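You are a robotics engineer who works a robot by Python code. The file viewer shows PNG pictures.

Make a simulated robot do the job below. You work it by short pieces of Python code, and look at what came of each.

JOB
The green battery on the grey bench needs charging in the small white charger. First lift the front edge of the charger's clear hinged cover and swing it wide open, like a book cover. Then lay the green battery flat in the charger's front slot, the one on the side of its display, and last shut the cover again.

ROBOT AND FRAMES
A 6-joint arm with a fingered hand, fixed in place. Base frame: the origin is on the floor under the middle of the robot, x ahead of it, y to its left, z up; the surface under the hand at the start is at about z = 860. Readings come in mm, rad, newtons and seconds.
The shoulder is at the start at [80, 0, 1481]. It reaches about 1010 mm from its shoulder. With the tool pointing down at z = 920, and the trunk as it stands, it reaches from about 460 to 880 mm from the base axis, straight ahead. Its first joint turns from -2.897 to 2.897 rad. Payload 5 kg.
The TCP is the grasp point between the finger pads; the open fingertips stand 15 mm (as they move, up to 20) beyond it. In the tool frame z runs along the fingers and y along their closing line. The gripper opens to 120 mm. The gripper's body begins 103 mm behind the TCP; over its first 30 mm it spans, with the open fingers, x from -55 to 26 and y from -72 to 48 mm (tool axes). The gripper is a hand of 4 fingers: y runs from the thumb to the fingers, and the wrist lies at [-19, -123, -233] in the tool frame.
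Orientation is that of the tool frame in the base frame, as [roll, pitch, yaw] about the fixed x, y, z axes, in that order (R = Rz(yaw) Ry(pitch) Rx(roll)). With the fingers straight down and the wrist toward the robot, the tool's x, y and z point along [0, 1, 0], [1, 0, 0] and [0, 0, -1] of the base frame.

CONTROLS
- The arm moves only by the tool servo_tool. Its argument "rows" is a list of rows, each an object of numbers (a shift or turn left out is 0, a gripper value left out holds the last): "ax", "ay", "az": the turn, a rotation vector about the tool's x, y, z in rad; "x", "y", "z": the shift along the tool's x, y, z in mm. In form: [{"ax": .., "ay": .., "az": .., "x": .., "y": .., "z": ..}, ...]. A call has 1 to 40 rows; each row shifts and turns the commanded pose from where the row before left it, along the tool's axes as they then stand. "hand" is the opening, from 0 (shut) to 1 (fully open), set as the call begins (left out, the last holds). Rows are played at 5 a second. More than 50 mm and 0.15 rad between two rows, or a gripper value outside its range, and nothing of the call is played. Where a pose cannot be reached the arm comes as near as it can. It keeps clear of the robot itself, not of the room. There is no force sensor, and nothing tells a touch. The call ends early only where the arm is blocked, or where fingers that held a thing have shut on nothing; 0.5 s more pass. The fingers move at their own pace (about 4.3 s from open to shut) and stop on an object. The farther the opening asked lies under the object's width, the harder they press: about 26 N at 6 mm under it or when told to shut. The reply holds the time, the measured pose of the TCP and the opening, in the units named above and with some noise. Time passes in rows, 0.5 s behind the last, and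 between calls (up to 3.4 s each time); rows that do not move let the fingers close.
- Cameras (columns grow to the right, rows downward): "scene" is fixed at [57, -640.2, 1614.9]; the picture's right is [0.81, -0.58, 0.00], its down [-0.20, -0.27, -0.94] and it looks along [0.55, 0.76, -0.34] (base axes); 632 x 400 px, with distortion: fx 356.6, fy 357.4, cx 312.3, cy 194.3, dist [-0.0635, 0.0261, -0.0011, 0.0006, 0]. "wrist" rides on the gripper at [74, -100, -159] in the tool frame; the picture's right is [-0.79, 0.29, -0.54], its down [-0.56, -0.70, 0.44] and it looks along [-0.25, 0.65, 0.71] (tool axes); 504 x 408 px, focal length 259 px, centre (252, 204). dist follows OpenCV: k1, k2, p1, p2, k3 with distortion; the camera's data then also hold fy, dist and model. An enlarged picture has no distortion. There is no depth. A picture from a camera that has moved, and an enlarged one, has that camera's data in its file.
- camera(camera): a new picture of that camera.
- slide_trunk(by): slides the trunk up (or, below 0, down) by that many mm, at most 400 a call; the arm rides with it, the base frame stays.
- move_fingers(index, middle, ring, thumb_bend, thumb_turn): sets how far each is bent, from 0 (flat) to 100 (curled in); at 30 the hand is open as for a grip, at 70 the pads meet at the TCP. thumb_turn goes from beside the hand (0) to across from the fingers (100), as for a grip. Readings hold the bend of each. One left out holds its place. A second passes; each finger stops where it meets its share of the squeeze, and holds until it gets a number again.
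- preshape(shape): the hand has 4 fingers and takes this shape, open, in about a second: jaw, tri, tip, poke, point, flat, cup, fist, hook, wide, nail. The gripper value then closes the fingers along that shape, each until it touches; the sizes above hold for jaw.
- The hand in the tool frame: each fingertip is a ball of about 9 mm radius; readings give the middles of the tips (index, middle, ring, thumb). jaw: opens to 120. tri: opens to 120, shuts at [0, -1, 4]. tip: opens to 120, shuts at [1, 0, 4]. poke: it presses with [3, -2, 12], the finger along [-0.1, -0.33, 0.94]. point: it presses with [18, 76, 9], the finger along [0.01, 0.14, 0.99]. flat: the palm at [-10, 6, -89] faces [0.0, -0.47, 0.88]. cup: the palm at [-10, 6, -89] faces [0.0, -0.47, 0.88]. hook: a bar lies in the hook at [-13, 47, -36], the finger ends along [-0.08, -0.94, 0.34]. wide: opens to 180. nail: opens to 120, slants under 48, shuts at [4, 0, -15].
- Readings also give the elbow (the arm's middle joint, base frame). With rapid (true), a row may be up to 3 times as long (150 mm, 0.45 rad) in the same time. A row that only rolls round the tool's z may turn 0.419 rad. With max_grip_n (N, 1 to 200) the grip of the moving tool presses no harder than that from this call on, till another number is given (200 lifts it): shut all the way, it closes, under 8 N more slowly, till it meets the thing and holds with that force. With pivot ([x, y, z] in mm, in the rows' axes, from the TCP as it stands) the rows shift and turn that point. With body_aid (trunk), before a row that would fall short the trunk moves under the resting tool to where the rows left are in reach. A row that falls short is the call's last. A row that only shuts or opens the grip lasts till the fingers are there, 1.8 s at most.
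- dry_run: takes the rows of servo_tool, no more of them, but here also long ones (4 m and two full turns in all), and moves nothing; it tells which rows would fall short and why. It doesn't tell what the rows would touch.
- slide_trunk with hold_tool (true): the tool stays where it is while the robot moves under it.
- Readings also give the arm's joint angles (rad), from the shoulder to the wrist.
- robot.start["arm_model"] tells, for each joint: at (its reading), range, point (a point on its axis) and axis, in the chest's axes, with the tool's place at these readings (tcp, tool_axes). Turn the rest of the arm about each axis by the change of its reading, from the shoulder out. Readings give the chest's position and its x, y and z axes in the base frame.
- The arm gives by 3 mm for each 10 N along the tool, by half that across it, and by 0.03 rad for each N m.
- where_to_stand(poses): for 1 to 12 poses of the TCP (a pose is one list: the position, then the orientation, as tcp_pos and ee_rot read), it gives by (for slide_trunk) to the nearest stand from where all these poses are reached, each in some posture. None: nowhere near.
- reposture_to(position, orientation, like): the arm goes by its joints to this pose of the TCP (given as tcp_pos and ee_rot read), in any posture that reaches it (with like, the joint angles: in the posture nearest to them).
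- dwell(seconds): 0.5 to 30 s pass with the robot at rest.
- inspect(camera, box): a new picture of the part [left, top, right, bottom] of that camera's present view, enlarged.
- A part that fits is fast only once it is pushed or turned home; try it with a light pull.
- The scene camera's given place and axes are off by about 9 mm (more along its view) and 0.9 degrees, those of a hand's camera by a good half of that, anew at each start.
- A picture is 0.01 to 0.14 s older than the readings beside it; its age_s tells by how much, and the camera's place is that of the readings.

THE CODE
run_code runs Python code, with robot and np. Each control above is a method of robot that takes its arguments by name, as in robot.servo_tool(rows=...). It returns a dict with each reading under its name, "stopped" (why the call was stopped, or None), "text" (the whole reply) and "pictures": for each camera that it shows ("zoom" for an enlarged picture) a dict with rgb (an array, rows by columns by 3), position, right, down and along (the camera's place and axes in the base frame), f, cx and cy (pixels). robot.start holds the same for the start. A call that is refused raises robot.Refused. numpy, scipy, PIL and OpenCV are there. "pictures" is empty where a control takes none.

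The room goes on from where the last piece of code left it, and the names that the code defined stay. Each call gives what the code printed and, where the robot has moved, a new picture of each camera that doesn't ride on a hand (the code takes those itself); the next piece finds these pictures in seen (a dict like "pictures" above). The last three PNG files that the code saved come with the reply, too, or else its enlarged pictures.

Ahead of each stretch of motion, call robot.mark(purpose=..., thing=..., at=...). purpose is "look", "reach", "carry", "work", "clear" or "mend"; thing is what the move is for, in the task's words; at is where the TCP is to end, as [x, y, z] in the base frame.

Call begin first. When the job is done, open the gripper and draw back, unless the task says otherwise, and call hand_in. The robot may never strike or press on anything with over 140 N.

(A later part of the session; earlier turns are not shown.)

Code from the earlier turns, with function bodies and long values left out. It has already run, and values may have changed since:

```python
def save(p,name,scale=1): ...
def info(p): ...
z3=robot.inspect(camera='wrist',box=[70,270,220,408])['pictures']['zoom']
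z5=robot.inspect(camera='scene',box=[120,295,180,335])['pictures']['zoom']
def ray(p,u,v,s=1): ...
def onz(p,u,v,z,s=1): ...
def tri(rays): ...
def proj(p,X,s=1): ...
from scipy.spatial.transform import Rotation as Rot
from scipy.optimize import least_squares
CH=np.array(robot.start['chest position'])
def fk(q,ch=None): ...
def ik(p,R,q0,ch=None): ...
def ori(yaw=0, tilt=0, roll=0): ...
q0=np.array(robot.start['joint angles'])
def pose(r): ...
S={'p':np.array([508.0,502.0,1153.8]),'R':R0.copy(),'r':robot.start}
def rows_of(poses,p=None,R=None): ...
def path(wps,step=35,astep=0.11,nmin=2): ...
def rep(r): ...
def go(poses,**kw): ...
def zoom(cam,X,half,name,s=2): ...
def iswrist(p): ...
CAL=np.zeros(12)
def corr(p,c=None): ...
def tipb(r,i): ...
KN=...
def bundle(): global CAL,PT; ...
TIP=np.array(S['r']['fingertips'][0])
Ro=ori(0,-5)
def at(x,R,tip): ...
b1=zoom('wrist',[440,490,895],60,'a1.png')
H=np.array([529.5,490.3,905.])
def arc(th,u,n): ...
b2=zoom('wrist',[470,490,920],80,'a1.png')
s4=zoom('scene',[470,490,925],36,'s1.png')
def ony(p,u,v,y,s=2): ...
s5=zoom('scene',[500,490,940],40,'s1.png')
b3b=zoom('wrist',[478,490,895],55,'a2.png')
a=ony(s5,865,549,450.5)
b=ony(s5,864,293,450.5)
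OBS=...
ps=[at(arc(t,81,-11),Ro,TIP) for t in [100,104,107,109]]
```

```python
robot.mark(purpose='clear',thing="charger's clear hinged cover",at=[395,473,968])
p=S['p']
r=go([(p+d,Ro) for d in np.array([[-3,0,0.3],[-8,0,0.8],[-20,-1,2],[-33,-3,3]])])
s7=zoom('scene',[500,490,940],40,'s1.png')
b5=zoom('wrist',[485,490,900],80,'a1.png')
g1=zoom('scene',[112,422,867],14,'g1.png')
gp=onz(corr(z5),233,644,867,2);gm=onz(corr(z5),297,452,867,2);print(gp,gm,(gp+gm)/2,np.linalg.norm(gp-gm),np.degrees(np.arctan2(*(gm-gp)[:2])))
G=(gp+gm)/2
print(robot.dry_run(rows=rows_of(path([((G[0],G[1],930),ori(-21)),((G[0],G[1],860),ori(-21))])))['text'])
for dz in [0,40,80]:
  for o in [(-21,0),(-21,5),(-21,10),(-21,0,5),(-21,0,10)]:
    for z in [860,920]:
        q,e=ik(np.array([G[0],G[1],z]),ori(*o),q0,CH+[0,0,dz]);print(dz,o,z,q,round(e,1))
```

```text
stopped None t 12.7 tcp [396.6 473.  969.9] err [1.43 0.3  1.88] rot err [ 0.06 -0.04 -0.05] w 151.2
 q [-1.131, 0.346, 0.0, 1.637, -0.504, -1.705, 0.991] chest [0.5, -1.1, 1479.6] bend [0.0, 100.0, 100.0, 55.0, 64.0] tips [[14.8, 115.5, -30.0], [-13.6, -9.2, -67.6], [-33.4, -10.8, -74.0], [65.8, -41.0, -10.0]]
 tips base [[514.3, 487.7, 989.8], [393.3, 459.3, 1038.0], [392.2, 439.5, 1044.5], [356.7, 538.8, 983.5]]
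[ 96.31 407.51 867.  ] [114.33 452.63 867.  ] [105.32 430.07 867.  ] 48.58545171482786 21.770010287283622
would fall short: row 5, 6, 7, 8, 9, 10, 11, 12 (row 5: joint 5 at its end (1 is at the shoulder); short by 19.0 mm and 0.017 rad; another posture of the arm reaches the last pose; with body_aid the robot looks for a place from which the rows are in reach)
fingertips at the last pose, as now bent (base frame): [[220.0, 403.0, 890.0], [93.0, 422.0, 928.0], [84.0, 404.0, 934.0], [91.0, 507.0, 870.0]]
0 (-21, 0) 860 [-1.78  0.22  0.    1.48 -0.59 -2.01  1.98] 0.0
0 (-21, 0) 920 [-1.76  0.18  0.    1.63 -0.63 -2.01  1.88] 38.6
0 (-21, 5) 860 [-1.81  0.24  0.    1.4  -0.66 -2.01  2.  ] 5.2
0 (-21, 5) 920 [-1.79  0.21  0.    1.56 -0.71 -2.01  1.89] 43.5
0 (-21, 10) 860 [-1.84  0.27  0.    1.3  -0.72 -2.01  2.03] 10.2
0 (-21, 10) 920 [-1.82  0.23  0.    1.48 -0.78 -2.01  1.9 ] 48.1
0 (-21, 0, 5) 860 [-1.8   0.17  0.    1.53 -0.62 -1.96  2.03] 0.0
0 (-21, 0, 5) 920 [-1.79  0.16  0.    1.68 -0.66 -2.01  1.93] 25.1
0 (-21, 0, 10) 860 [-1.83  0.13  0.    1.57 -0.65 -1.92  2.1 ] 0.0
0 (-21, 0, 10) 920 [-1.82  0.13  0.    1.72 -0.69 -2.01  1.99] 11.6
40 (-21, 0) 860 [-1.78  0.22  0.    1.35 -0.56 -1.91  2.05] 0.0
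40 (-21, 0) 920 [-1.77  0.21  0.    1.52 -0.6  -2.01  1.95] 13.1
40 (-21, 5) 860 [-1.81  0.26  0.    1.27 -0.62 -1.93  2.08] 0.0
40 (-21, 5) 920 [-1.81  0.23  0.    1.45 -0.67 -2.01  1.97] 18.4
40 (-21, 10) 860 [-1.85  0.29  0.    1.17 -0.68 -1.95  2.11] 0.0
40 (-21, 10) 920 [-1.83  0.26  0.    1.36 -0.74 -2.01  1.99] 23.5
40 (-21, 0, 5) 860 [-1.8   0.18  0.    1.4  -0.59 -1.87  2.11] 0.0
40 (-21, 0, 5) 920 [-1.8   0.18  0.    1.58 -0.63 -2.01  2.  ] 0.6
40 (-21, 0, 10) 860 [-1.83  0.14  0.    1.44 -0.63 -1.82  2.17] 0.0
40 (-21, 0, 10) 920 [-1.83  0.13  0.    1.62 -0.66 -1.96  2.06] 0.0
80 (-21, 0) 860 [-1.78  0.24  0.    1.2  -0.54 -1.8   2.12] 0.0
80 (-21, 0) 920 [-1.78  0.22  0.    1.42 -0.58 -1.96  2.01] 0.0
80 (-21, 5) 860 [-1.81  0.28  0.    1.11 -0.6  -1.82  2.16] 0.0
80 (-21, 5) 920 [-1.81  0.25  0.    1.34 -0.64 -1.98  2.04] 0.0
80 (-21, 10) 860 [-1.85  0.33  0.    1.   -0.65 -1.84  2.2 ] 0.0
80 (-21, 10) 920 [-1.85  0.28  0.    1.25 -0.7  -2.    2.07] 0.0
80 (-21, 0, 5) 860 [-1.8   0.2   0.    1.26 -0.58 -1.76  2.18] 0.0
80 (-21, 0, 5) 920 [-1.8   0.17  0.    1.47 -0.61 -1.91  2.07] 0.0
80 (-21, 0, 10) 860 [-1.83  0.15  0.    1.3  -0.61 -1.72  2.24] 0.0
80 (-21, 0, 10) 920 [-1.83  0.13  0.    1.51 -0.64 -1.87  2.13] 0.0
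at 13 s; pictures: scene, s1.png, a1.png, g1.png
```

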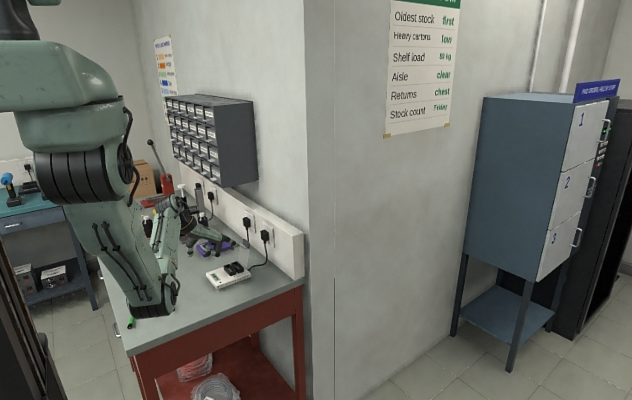

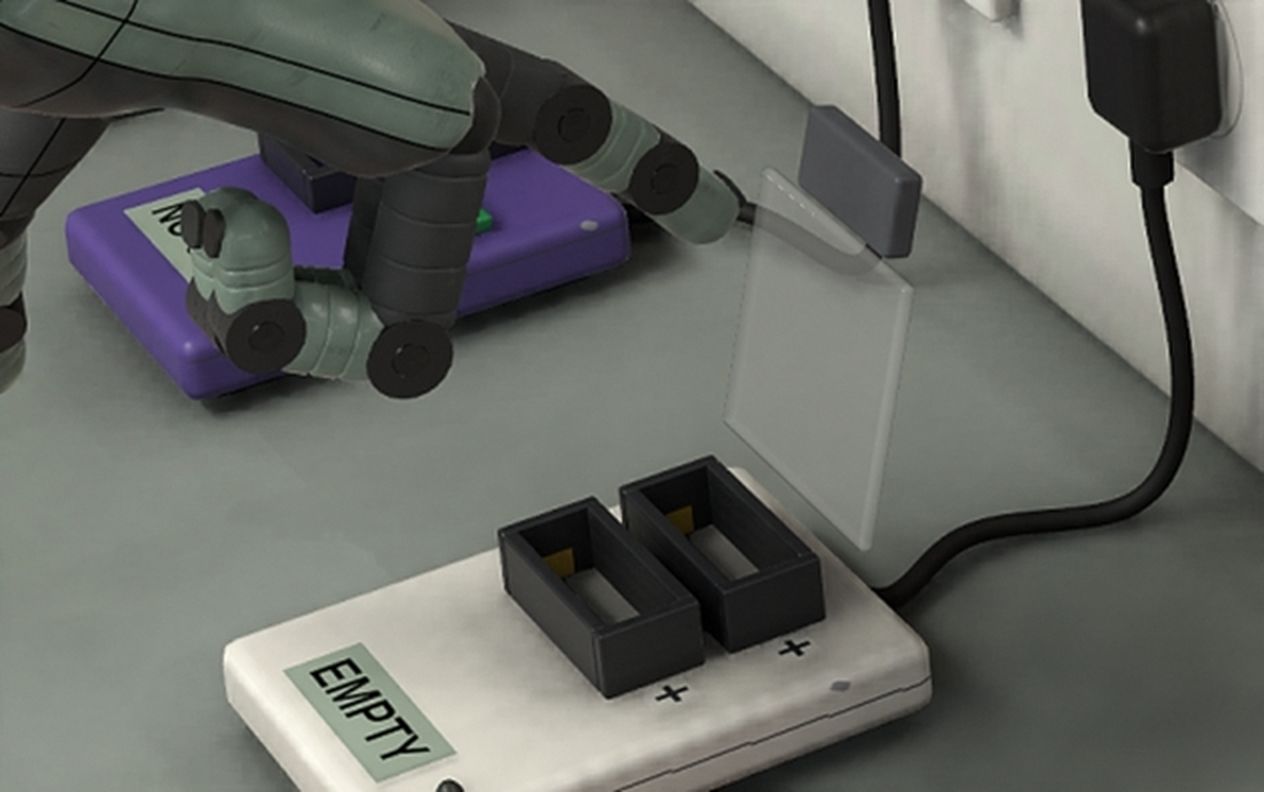

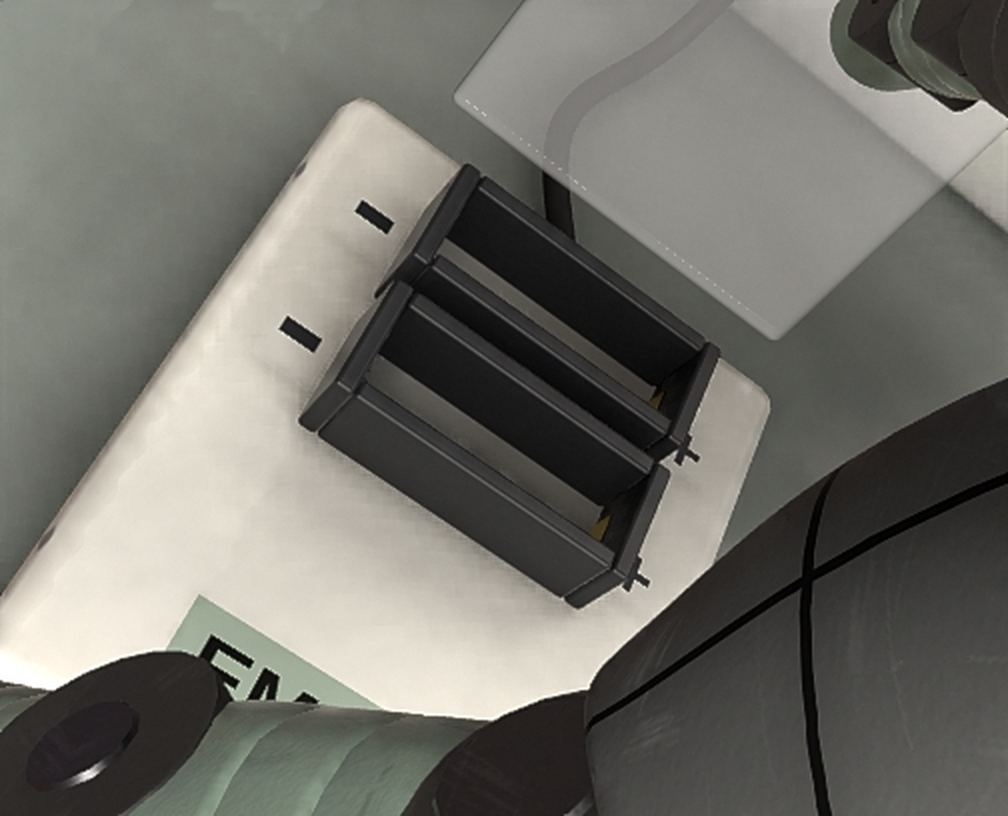

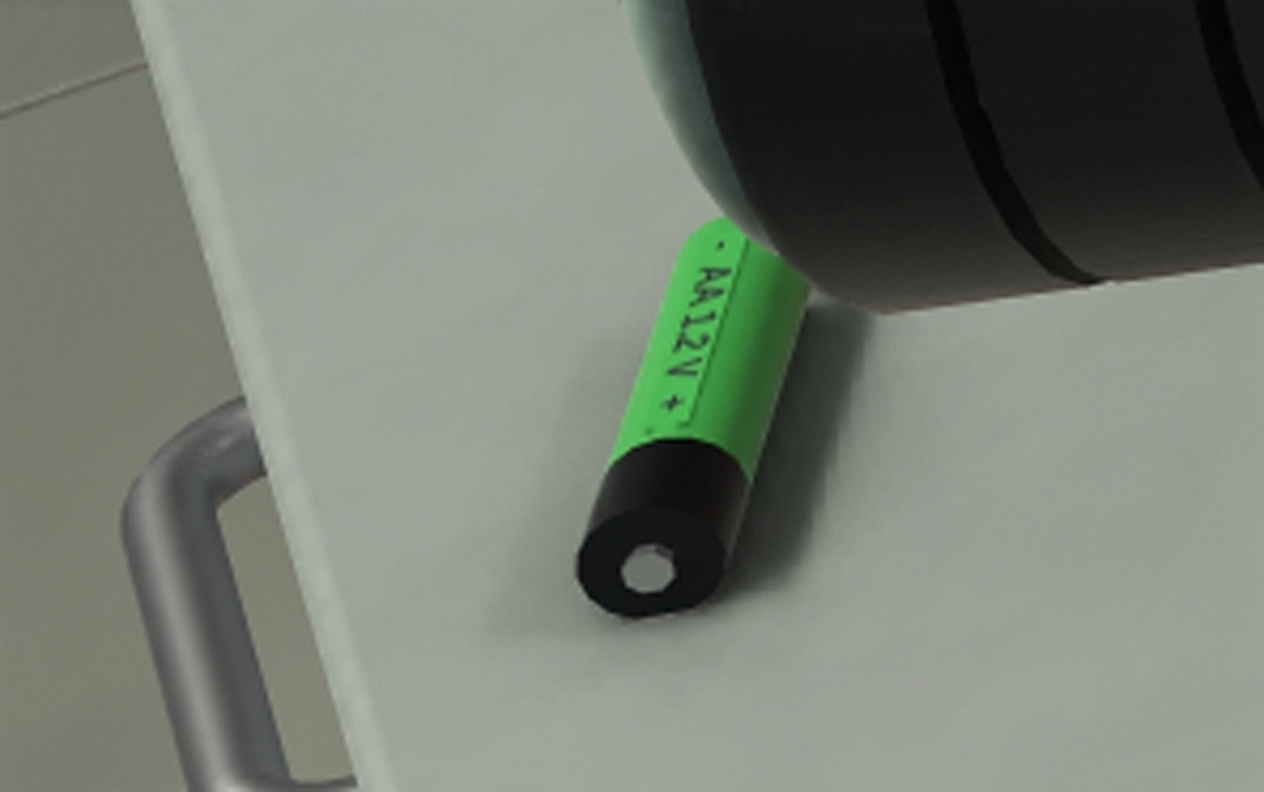

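```python
rb5=S['r']
robot.mark(purpose='reach',thing="green battery",at=[105,430,875])
r=robot.preshape(shape='tri');rep(r)
r=robot.slide_trunk(by=78,hold_tool=True);S['r']=r;rep(r)
Rg=ori(-21.8)
ps=path([((190,442,935),ori(-15,-1)),((G[0]+2,G[1],908),Rg)])
print(robot.dry_run(rows=rows_of(ps))['text'])
```

```text
stopped None t 13.6 tcp [396.7 473.3 969.5] err [1.53 0.6  1.48] rot err [-0.06  0.08 -0.05] w 108.9
 q [-1.131, 0.347, 0.0, 1.635, -0.503, -1.705, 0.991] chest [0.5, -1.1, 1479.6] bend [30.0, 36.0, 95.0, 33.0, 95.0] tips [[10.7, 69.6, 3.5], [-12.1, 59.6, 5.2], [-32.9, -7.4, -65.8], [6.9, -69.8, 2.8]]
 tips base [[465.7, 483.9, 959.8], [455.6, 461.1, 959.1], [395.1, 440.5, 1035.7], [326.9, 480.3, 972.9]]
stopped None t 15.5 tcp [395.3 473.2 968.2] err [0.13 0.5  0.18] rot err [-0.06  0.08 -0.05] w 112.5
 q [-1.131, 0.311, 0.0, 1.461, -0.499, -1.522, 1.093] chest [-0.7, 0.6, 1557.7] bend [31.0, 30.0, 95.0, 33.0, 97.0] tips [[11.6, 68.7, 4.1], [-10.6, 69.3, 4.0], [-32.7, -8.0, -64.7], [0.0, -69.7, 2.4]]
 tips base [[463.4, 484.7, 958.0], [464.0, 462.5, 958.1], [393.0, 440.6, 1033.4], [325.7, 473.3, 972.0]]
every row is in reach
fingertips at the last pose, as now bent (base frame): [[175.0, 416.0, 904.0], [168.0, 395.0, 904.0], [88.0, 403.0, 973.0], [43.0, 457.0, 906.0]]
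at 16 s; pictures: scene
```

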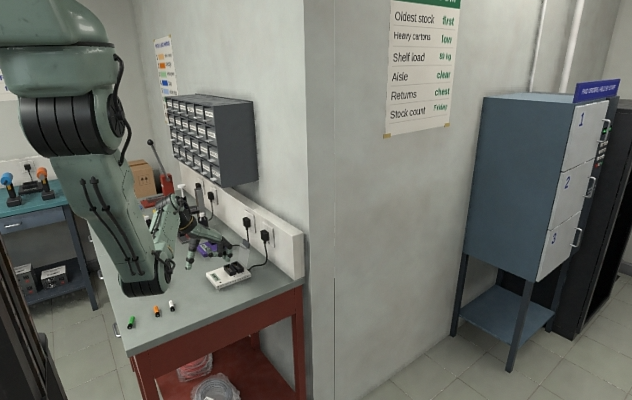

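```python
g1=zoom('scene',[112,422,867],14,'g1.png')
r=go(ps,hand=0.28,max_grip_n=8)
c1=robot.camera(camera='wrist')['pictures']['wrist']; save(c1,'w.png',2)
c2=zoom('wrist',[G[0],G[1],880],80,'a1.png')
```

```text
stopped None t 20.9 tcp [107.4 430.2 908. ] err [0.08 0.13 0.  ] rot err [-0.1  -0.24  0.15] w 33.8
 q [-1.775, 0.222, 0.0, 1.381, -0.572, -1.936, 2.035] chest [-1.0, 0.7, 1557.7] bend [59.0, 59.0, 95.0, 59.0, 100.0] tips [[11.2, 26.6, 4.4], [-11.4, 24.9, 4.2], [-33.4, -7.7, -66.2], [0.8, -27.5, 4.2]]
 tips base [[136.3, 430.8, 903.7], [126.4, 410.4, 903.9], [87.6, 402.1, 974.2], [82.2, 441.1, 903.7]]
at 21 s; pictures: scene, g1.png, w.png, a1.png
```

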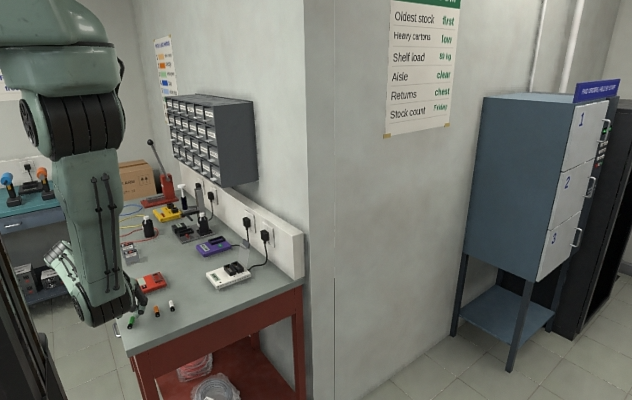

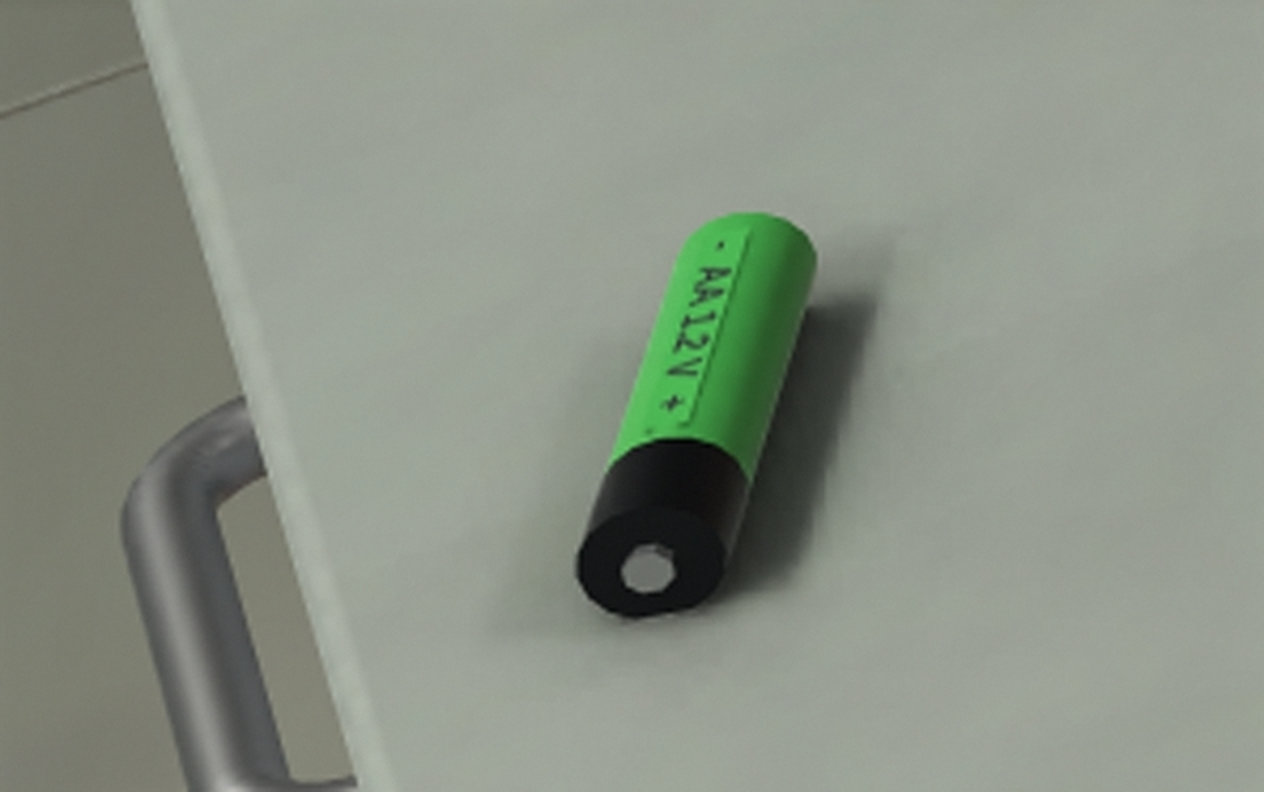

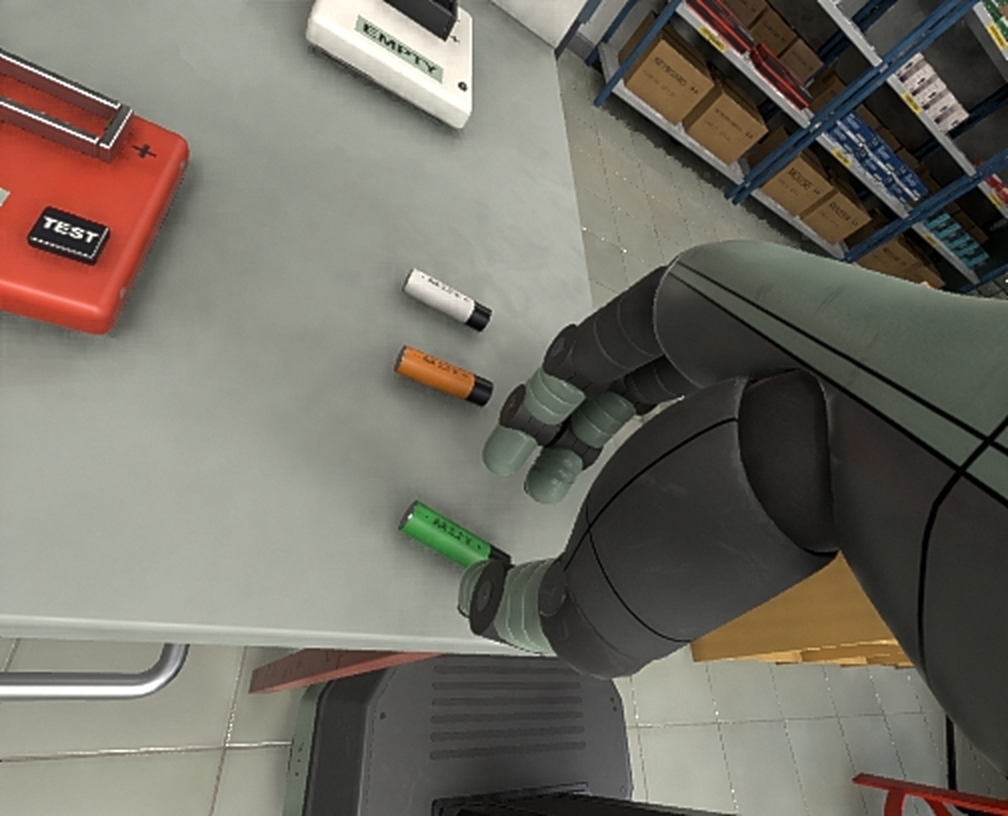

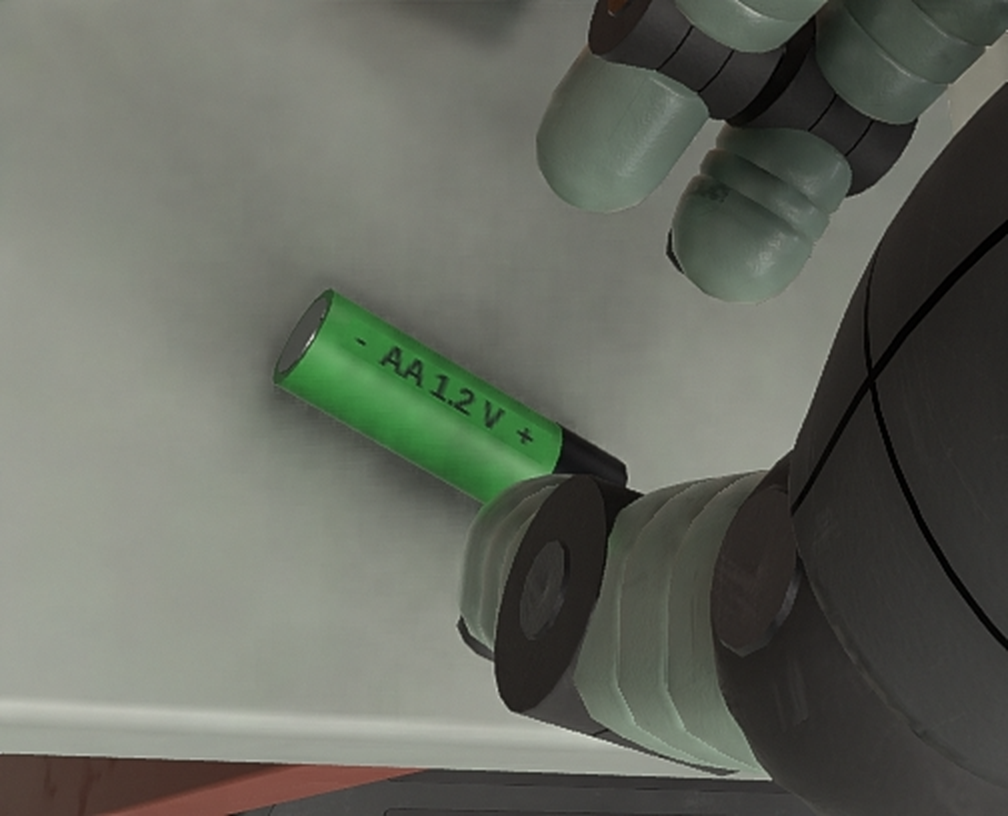

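```python
rc=S['r']
c3=zoom('wrist',[212,440,870],55,'a2.png')
c4=zoom('wrist',[425,480,884],55,'a3.png')
s8=zoom('scene',[135,425,890],24,'s1.png')
```

```text
at 21 s; pictures: a2.png, a3.png, s1.png
```

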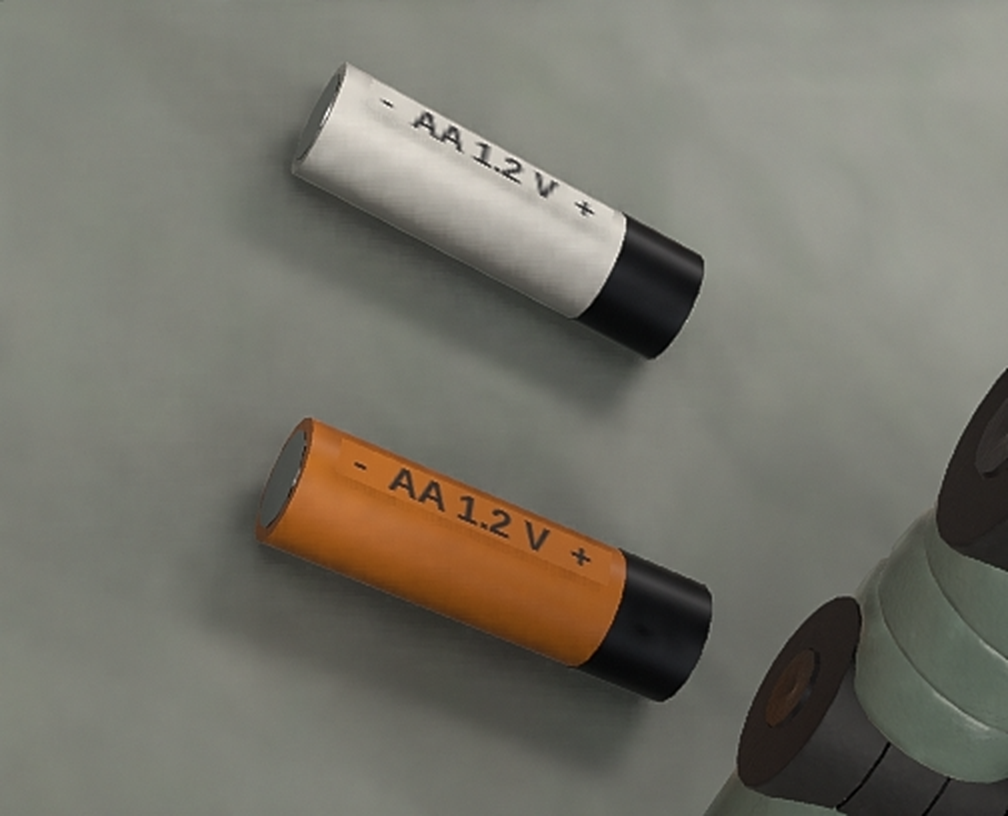

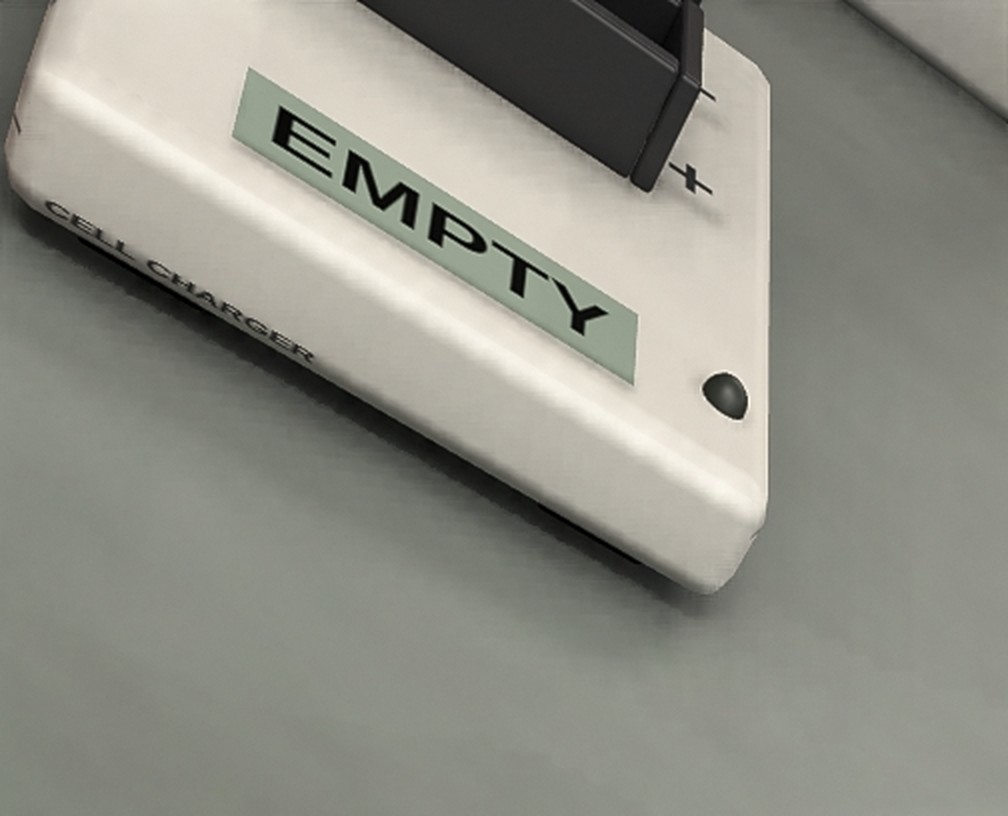

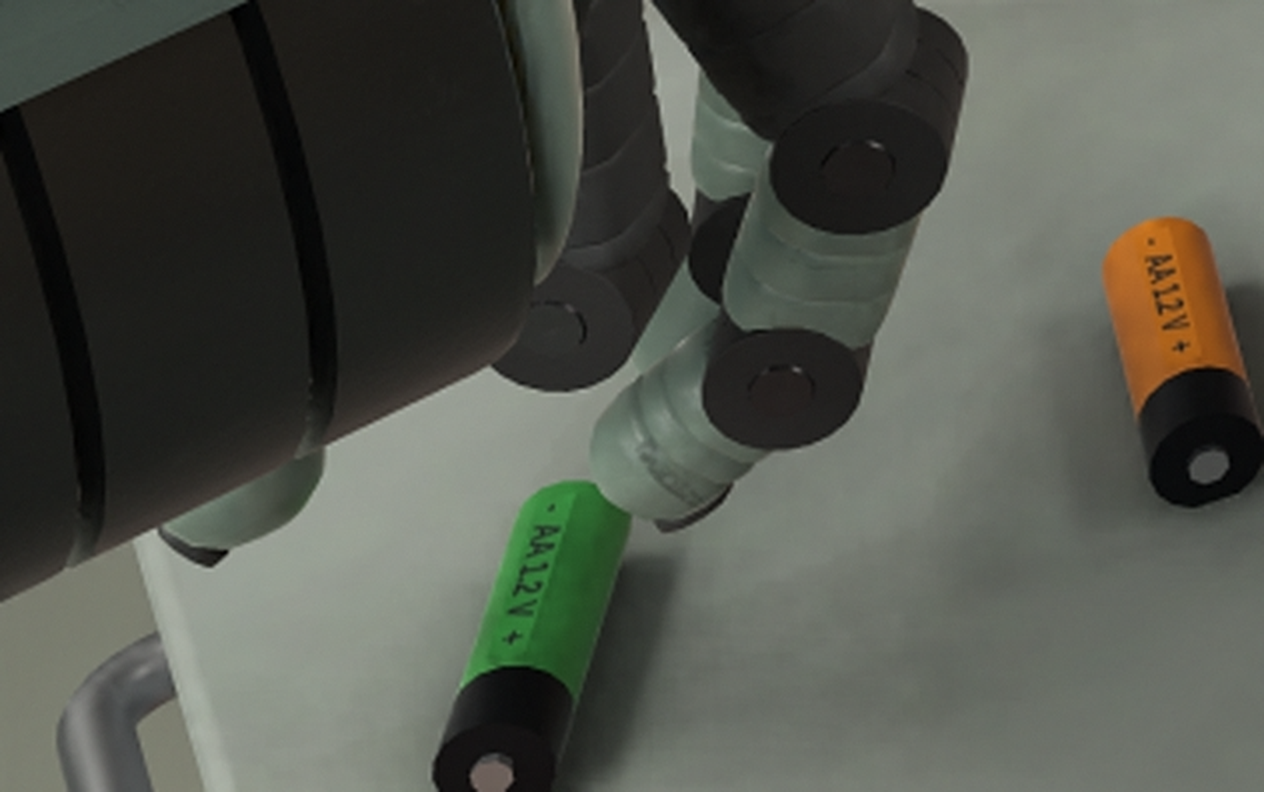

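```python
OBS=[o for o in OBS if not (o[0] in('m1','m2') and o[1] is z3) and o[0] not in ('plug','led')]
OBS+=[('w+',c3,(584,209),2,3),('w-',c3,(387,104),2,3),('o+',c3,(581,557),2,3),('o-',c3,(360,466),2,3),('r+',c1,(144,151),2,1.5),
('g+',c2,(526,436),2,2),('g-',c2,(361,342),2,2),('g+',g1,(672,404),2,3),('g-',g1,(720,245),2,3),
('dBL',c4,(248,66),2,3),('dBR',c4,(638,314),2,3),('dFR',c4,(634,386),2,3),('dFL',c4,(232,135),2,3),('plus1',c4,(691,178),2,3),
('m1',b5,(300,334),2,2),('m2',b5,(374,217),2,2),('plus1',b5,(633,574),2,3),('plus2',b5,(684,450),2,3),('dBL',b5,(199,594),2,2)]
KN=KN[:-1]+[(tipb(rc,0),c2,(603,146),2,4),(tipb(rc,1),c2,(742,236),2,4),(tipb(rc,1),s8,(655,455),2,6),(tipb(rc,3),s8,(245,474),2,10)]
def vkey(p): return tuple(np.round(p['position'],0))
VC={}
def corr(p,c=None,vc=None):
    c=CAL if c is None else c; vc=VC if vc is None else vc
    c=(c[6:12]+vc.get(vkey(p),0)) if iswrist(p) else c[:6]
    M=np.array([p['right'],p['down'],p['along']]).T
    M2=M@Rot.from_rotvec(c[3:]).as_matrix()
    q=dict(p);q.update(position=np.array(p['position'])+M@c[:3],right=M2[:,0],down=M2[:,1],along=M2[:,2]);return q
def bundle(show=None):
    global CAL,PT,VC
    names=sorted({o[0] for o in OBS}); vk=sorted({vkey(o[1]) for o in OBS if iswrist(o[1])});nv=len(vk)
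    X0=np.array([tri([ray(corr(o[1]),*o[2],o[3]) for o in OBS if o[0]==n])[0] for n in names])
    def f(x):
        c=x[:12];V=x[12:12+6*nv].reshape(-1,6);X=x[12+6*nv:].reshape(-1,3);vc=dict(zip(vk,V))
        res=[c/np.array([6,6,10,.011,.011,.011,3.5,3.5,5,.006,.006,.006]),(V/np.array([.5,.5,.5,.002,.002,.002])).ravel()]
        cc={}
        def C(p):
            if id(p) not in cc: cc[id(p)]=corr(p,c,vc)
            return cc[id(p)]
        for n,p,uv,s,sg in OBS: res.append((proj(C(p),X[names.index(n)],s)-uv)/sg)
        for Xk,p,uv,s,sg in KN: res.append((proj(corr(p,c,{}),Xk,s)-uv)/sg)
        return np.concatenate(res)
    s=least_squares(f,np.r_[CAL,np.zeros(6*nv),X0.ravel()],x_scale='jac',loss='soft_l1',max_nfev=60)
    CAL=s.x[:12];PT=dict(zip(names,s.x[12+6*nv:].reshape(-1,3)));VC=dict(zip(vk,s.x[12:12+6*nv].reshape(-1,6)))
    print('scene',CAL[:3],np.degrees(CAL[3:6]),'wrist',CAL[6:9],np.degrees(CAL[9:]),'rms',np.sqrt(np.mean(s.fun**2)))
    for k,v in VC.items(): print([int(a) for a in k],v[:3],np.degrees(v[3:]))
    print('known res',s.fun[-2*len(KN):])
    for n in names: print(n,PT[n])
bundle()
zc=(PT['g+'][2]+PT['g-'][2])/2-7.2
gp=onz(corr(g1),648,568,zc,2);gm=onz(corr(c2),303,337,zc,2);print(gp,gm,onz(corr(g1),748,265,zc,2),(gp+gm)/2,np.linalg.norm(gp-gm),np.degrees(np.arctan2(*(gm-gp)[:2])))
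```

```text
scene [ 2.72 -4.57 -7.95] [-0.38  0.04  1.29] wrist [-1.48 -1.29  9.43] [-0.57 -0.06  0.12] rms 0.5747967135840543
[39, 537, 1066] [-0.01 -0.55  0.01] [0.07 0.03 0.03]
[217, 546, 1128] [ 0.7  -0.09 -0.  ] [0.05 0.14 0.03]
[228, 550, 1042] [ 0.13 -0.37 -0.04] [ 0.08  0.02 -0.01]
[255, 551, 1092] [-0.47  0.8  -0.02] [-0.19 -0.14 -0.01]
[308, 546, 1136] [-0.38 -0.26 -0.18] [ 0.08 -0.09  0.02]
[325, 551, 1135] [-0.23  0.24  0.01] [-0.07 -0.06 -0.01]
[408, 577, 1313] [0.16 0.22 0.05] [-0.09  0.07 -0.04]
known res [ 0.22  0.14  0.28 -0.28 -0.38  0.89  0.16  0.43 -1.17  1.25 -1.68  3.3   0.29  2.16  1.36 -1.62 -0.66 -0.31  1.11 -3.01 -0.03  0.06  0.75 -0.51
 -1.21 -0.62]
cBL [529.21 529.32 907.24]
cBR [529.45 450.08 907.16]
cFL [460.87 529.32 907.76]
cFR [460.39 450.56 907.73]
dBL [428.13 519.3  885.9 ]
dBR [427.78 459.64 886.09]
dFL [408.38 519.41 886.1 ]
dFR [408.27 459.73 886.01]
g+ [106.48 425.7  874.63]
g- [115.44 450.11 874.66]
m1 [481.21 527.65 885.78]
m2 [512.84 527.65 885.97]
o+ [189.82 433.41 874.58]
o- [192.18 459.27 874.43]
plus1 [478.75 451.62 886.02]
plus2 [510.61 451.45 886.1 ]
r+ [239.16 581.82 883.17]
reset [530.74 710.07 889.5 ]
sBL [491.02 519.94 903.24]
sBR [491.39 458.97 903.11]
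sFL [465.73 520.01 903.16]
sFR [465.4  459.5  903.14]
tBL [459.43 514.14 913.37]
tBR [459.77 465.35 912.23]
tFL [439.24 514.7  912.95]
tFR [439.31 466.02 913.25]
w+ [239.24 433.52 874.52]
w- [243.12 459.06 874.38]
[100.02 409.82 867.44] [117.43 455.05 867.44] [117.83 455.19 867.44] [108.72 432.44 867.44] 48.46252279480774 21.046665694597355
at 21 s; pictures: none, as the robot has not moved
```

```python
Rg=ori(-21.2);Pg=np.array([109.5,432.4,875.0])
robot.mark(purpose='reach',thing="green battery",at=Pg.tolist())
ps=[(Pg+[dx,dx,dz],Rg) for dx,dz in [(-1.2,27),(-0.3,17),(0,8),(0,3),(0,0)]]
r=go(ps,hand=0.21)
c5=zoom('wrist',[109,433,868],70,'a1.png')
r=go([(Pg,Rg)],hand=0,max_grip_n=8)
c6=zoom('wrist',[109,433,868],70,'a2.png')
s9=zoom('scene',[112,430,875],18,'s1.png')
```

```text
stopped None t 22.3 tcp [109.8 433.6 875.8] err [0.3 1.2 0.8] rot err [-0.13 -0.17  0.07] w 24.8
 q [-1.768, 0.236, 0.0, 1.267, -0.557, -1.843, 2.077] chest [-0.9, 0.4, 1557.7] bend [62.0, 61.0, 95.0, 62.0, 100.0] tips [[10.7, 20.5, 4.5], [-11.2, 20.7, 4.8], [-33.0, -8.3, -65.1], [0.4, -22.9, 3.9]]
 tips base [[132.8, 436.2, 871.4], [125.1, 415.7, 871.1], [90.0, 406.0, 940.9], [88.6, 442.2, 871.8]]
stopped None t 23.8 tcp [109.9 433.4 875.8] err [0.4 1.  0.8] rot err [-0.13 -0.17  0.07] w 8.2
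 q [-1.768, 0.234, 0.0, 1.269, -0.557, -1.845, 2.077] chest [-0.8, 0.4, 1557.7] bend [67.0, 68.0, 98.0, 66.0, 100.0] tips [[11.4, 13.6, 4.7], [-11.7, 12.3, 5.6], [-32.7, -8.1, -71.2], [-0.3, -15.3, 3.0]]
 tips base [[126.7, 439.1, 871.1], [117.2, 418.0, 870.3], [90.3, 406.0, 947.0], [95.5, 438.6, 872.7]]
at 24 s; pictures: scene, a1.png, a2.png, s1.png
```

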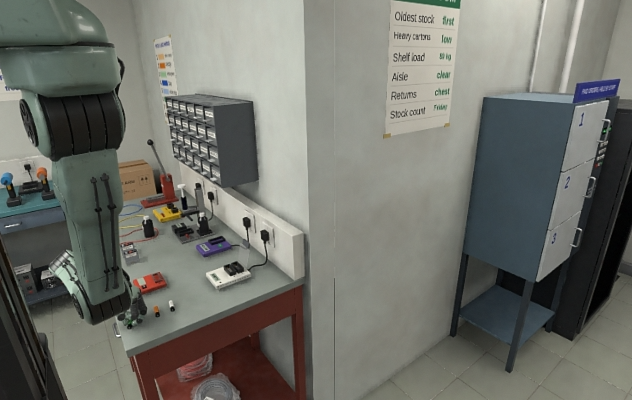

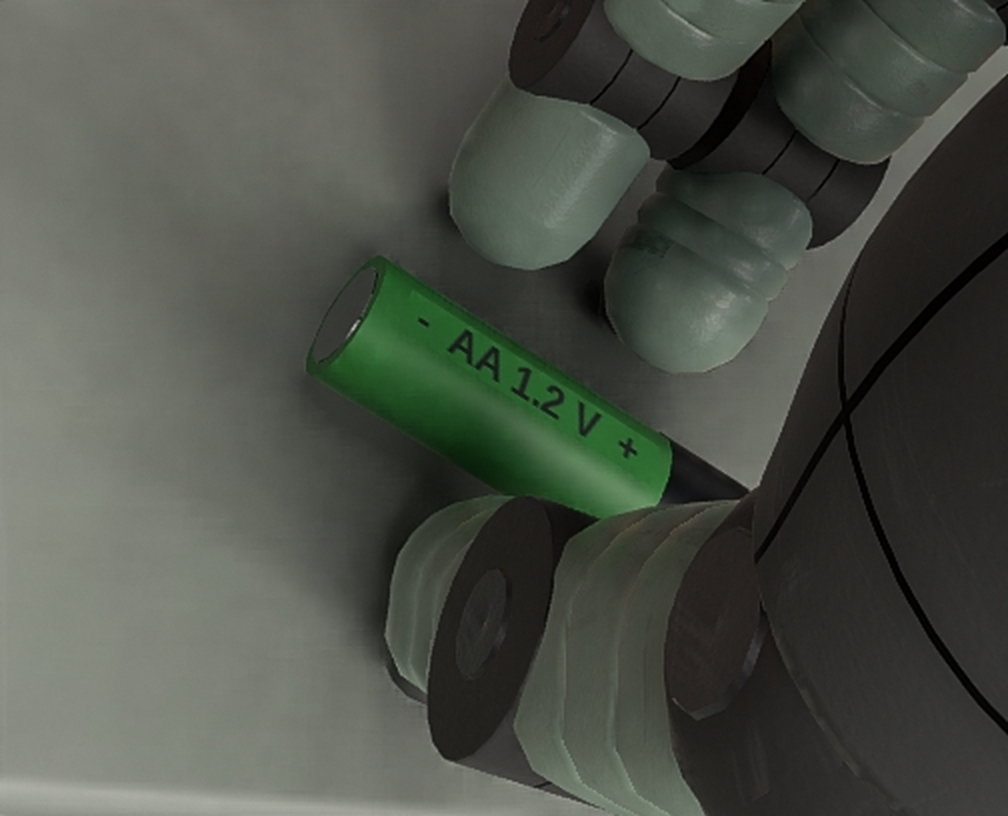

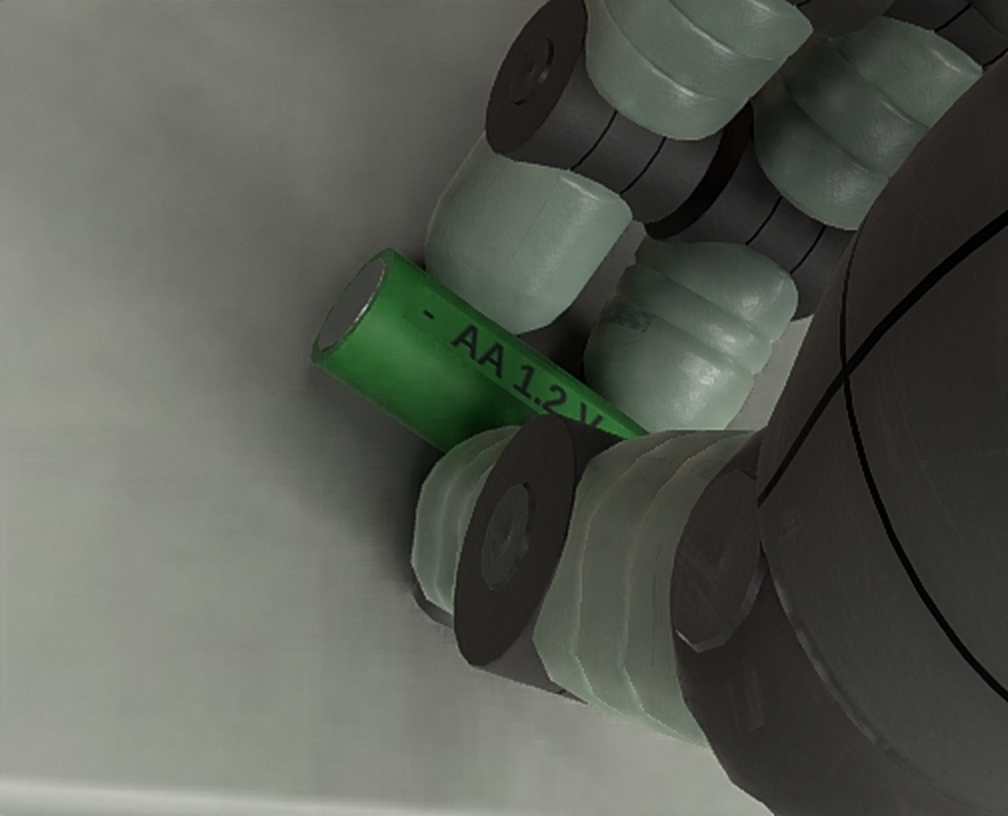

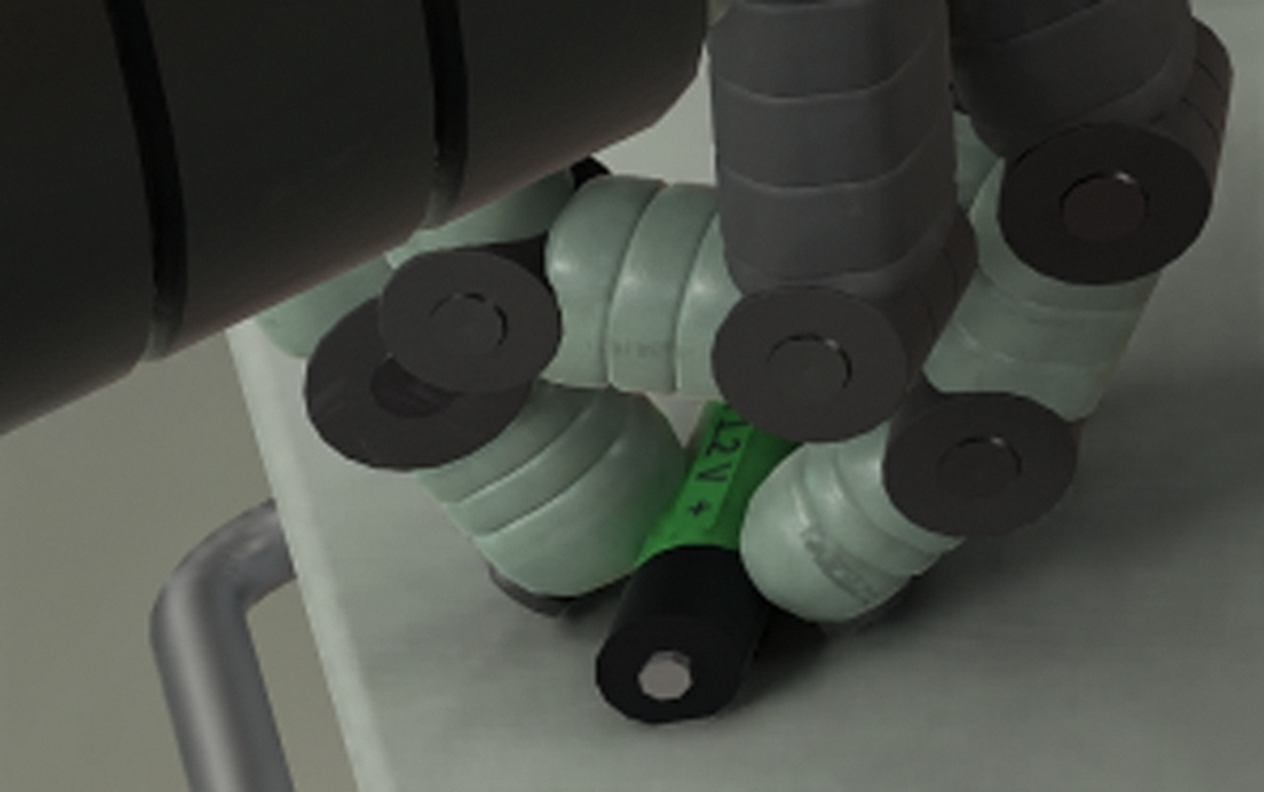

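```python
rgrasp=S['r']
robot.mark(purpose='carry',thing="green battery",at=[479,490,917])
r=go([(Pg+[0,0,dz],Rg) for dz in [3,9,17]])
c7=robot.camera(camera='wrist')['pictures']['wrist']
c7=zoom('wrist',[109,433,885],70,'a2.png')
s10=zoom('scene',[112,430,875],18,'s1.png')
```

```text
stopped None t 24.9 tcp [109.7 433.8 893. ] err [0.2 1.4 1. ] rot err [-0.13 -0.17  0.07] w 3.4
 q [-1.77, 0.227, 0.0, 1.326, -0.565, -1.888, 2.049] chest [-0.8, 0.5, 1557.7] bend [70.0, 71.0, 98.0, 68.0, 100.0] tips [[10.9, 9.4, 4.8], [-11.1, 6.6, 4.2], [-32.3, -8.5, -69.4], [0.0, -10.0, 1.9]]
 tips base [[122.4, 440.6, 888.2], [111.9, 421.1, 888.8], [89.9, 406.9, 962.4], [100.4, 437.4, 891.1]]
at 25 s; pictures: scene, a2.png, s1.png
```

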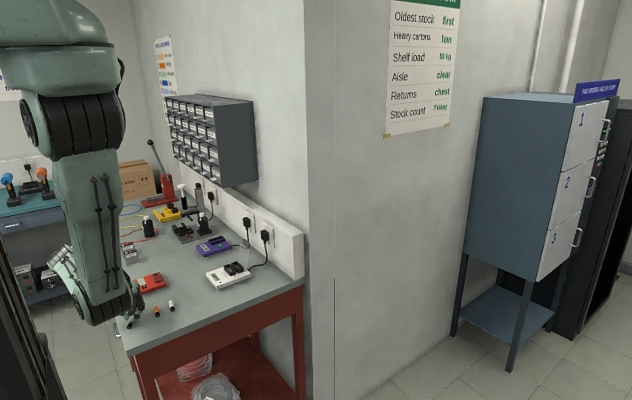

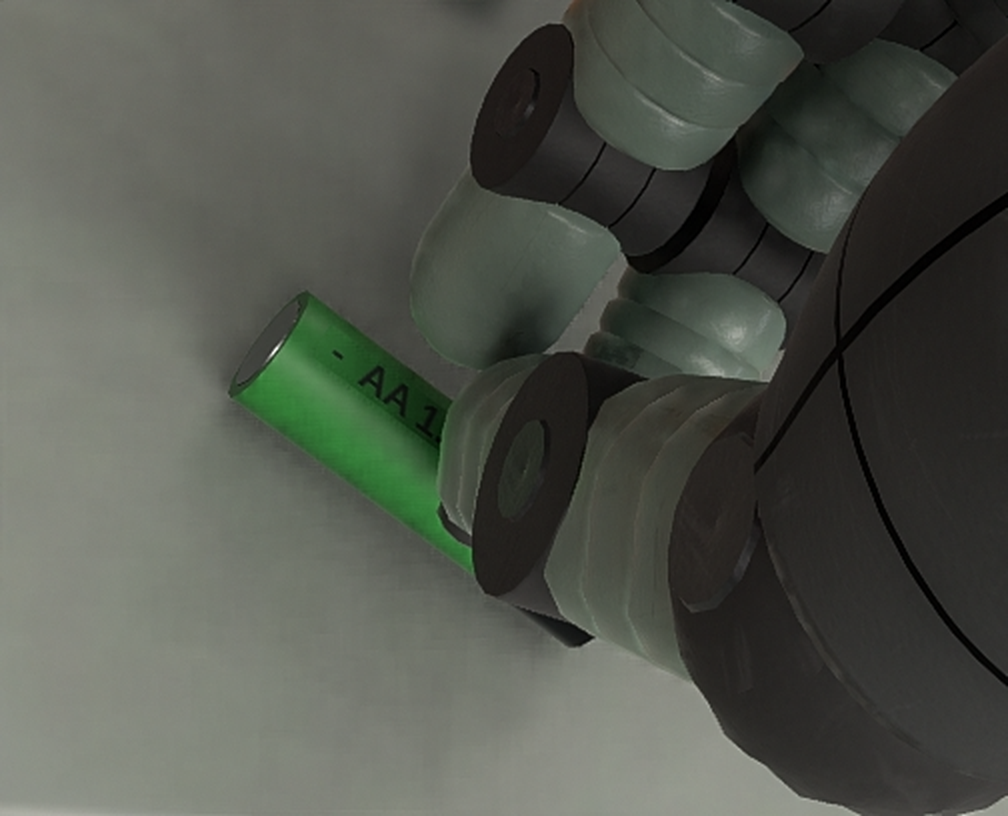

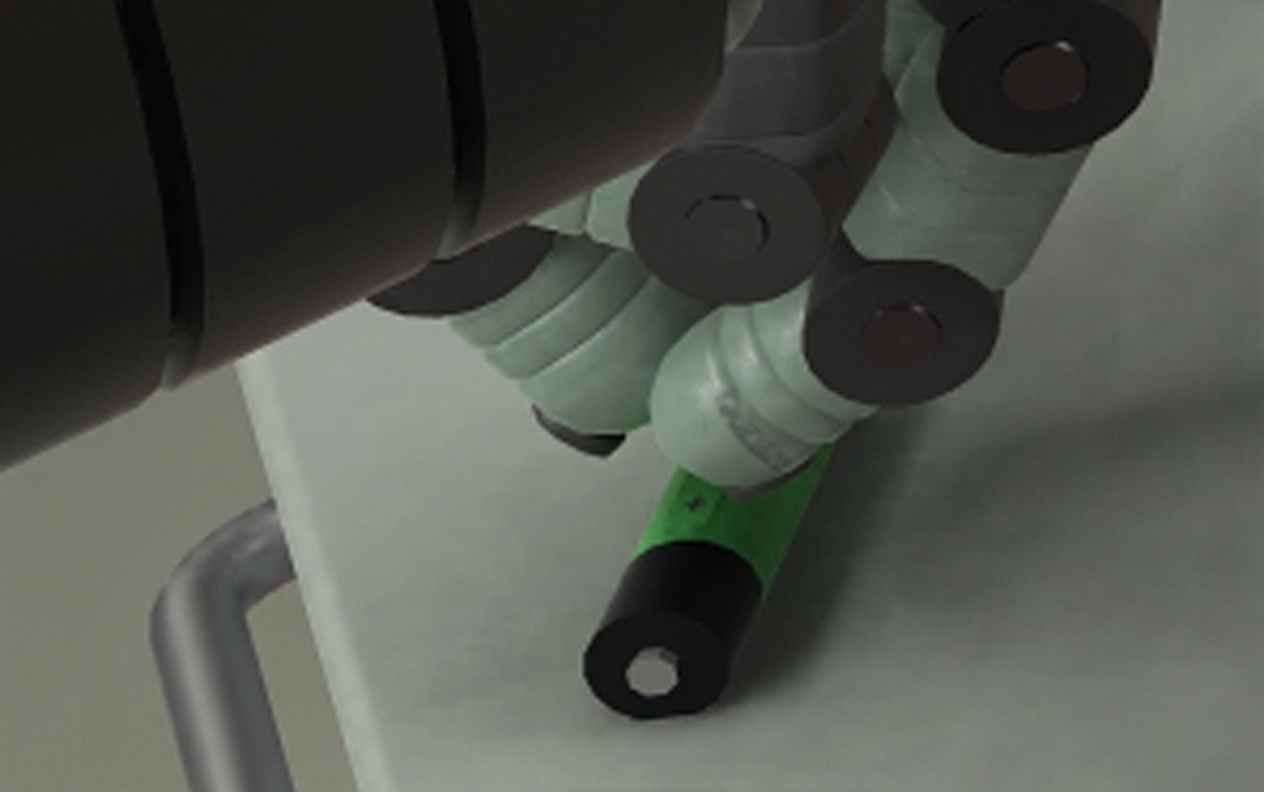

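```python
gp=onz(corr(s10),652,671,zc,2);gm=onz(corr(c7),269,345,zc,2);yaw=np.degrees(np.arctan2(*(gm-gp)[:2]));G=(gp+gm)/2
print(gp,gm,G,np.linalg.norm(gp-gm),yaw)
print(onz(corr(s10),695,503,zc+7.2,2),onz(corr(c7),337,355,zc+7.2,2))
Rg=ori(-yaw)
Pn=G-Rg@np.array([4,0,0]);Pn[2]=903
robot.mark(purpose='mend',thing="green battery",at=[float(Pn[0]),float(Pn[1]),857])
r=go(path([(Pn,Rg)],step=20))
r=robot.preshape(shape='nail');rep(r)
r=go([(Pn,Rg)],hand=0.21)
c8=zoom('wrist',[109,433,895],80,'a2.png')
s11=zoom('scene',[112,430,895],24,'s1.png')
```

```text
[ 97.89 411.53 867.44] [119.64 453.92 867.44] [108.77 432.73 867.44] 47.64207722132678 27.15814321693432
[105.99 426.77 874.64] [117.08 449.34 874.64]
stopped stopped in row 1: the held thing left the tool; the commanded pose is now the measured one t 25.3 tcp [110.2 433.6 893.1] err [ 3.26  4.43 -9.9 ] rot err [-0.19 -0.14  5.57] w 0.0
 q [-1.768, 0.23, 0.0, 1.326, -0.564, -1.894, 2.054] chest [-0.8, 0.5, 1557.7] bend [70.0, 71.0, 95.0, 70.0, 100.0] tips [[11.1, 5.6, 5.3], [-10.9, 5.9, 4.2], [-33.2, -9.3, -66.0], [0.3, -8.1, 4.4]]
 tips base [[119.5, 441.8, 887.8], [111.7, 421.3, 888.9], [89.2, 406.4, 959.1], [102.8, 436.8, 888.7]]
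stopped None t 26.2 tcp [110.2 433.7 893.1] err [ 3.26  4.53 -9.9 ] rot err [-0.19 -0.14  5.57] w 110.7
 q [-1.768, 0.23, 0.0, 1.325, -0.564, -1.894, 2.054] chest [-0.8, 0.5, 1557.7] bend [33.0, 92.0, 95.0, 34.0, 98.0] tips [[2.8, 61.7, 5.1], [-12.2, -5.0, -53.6], [-32.8, -7.9, -64.8], [-0.7, -63.6, 4.1]]
 tips base [[168.6, 413.6, 888.2], [100.9, 424.4, 946.7], [90.6, 406.3, 957.9], [50.8, 456.4, 888.8]]
stopped None t 28.8 tcp [110.2 433.7 893.1] err [ 3.26  4.53 -9.9 ] rot err [-0.19 -0.14  5.57] w 25.3
 q [-1.768, 0.23, 0.0, 1.325, -0.564, -1.894, 2.054] chest [-0.8, 0.5, 1557.7] bend [72.0, 93.0, 95.0, 48.0, 100.0] tips [[4.4, 20.5, -14.3], [-11.8, -5.5, -56.5], [-33.6, -8.6, -65.9], [2.8, -22.8, -17.0]]
 tips base [[130.8, 430.3, 907.5], [100.6, 424.9, 949.6], [89.7, 405.8, 959.0], [90.0, 444.7, 910.0]]
at 29 s; pictures: scene, a2.png, s1.png
```

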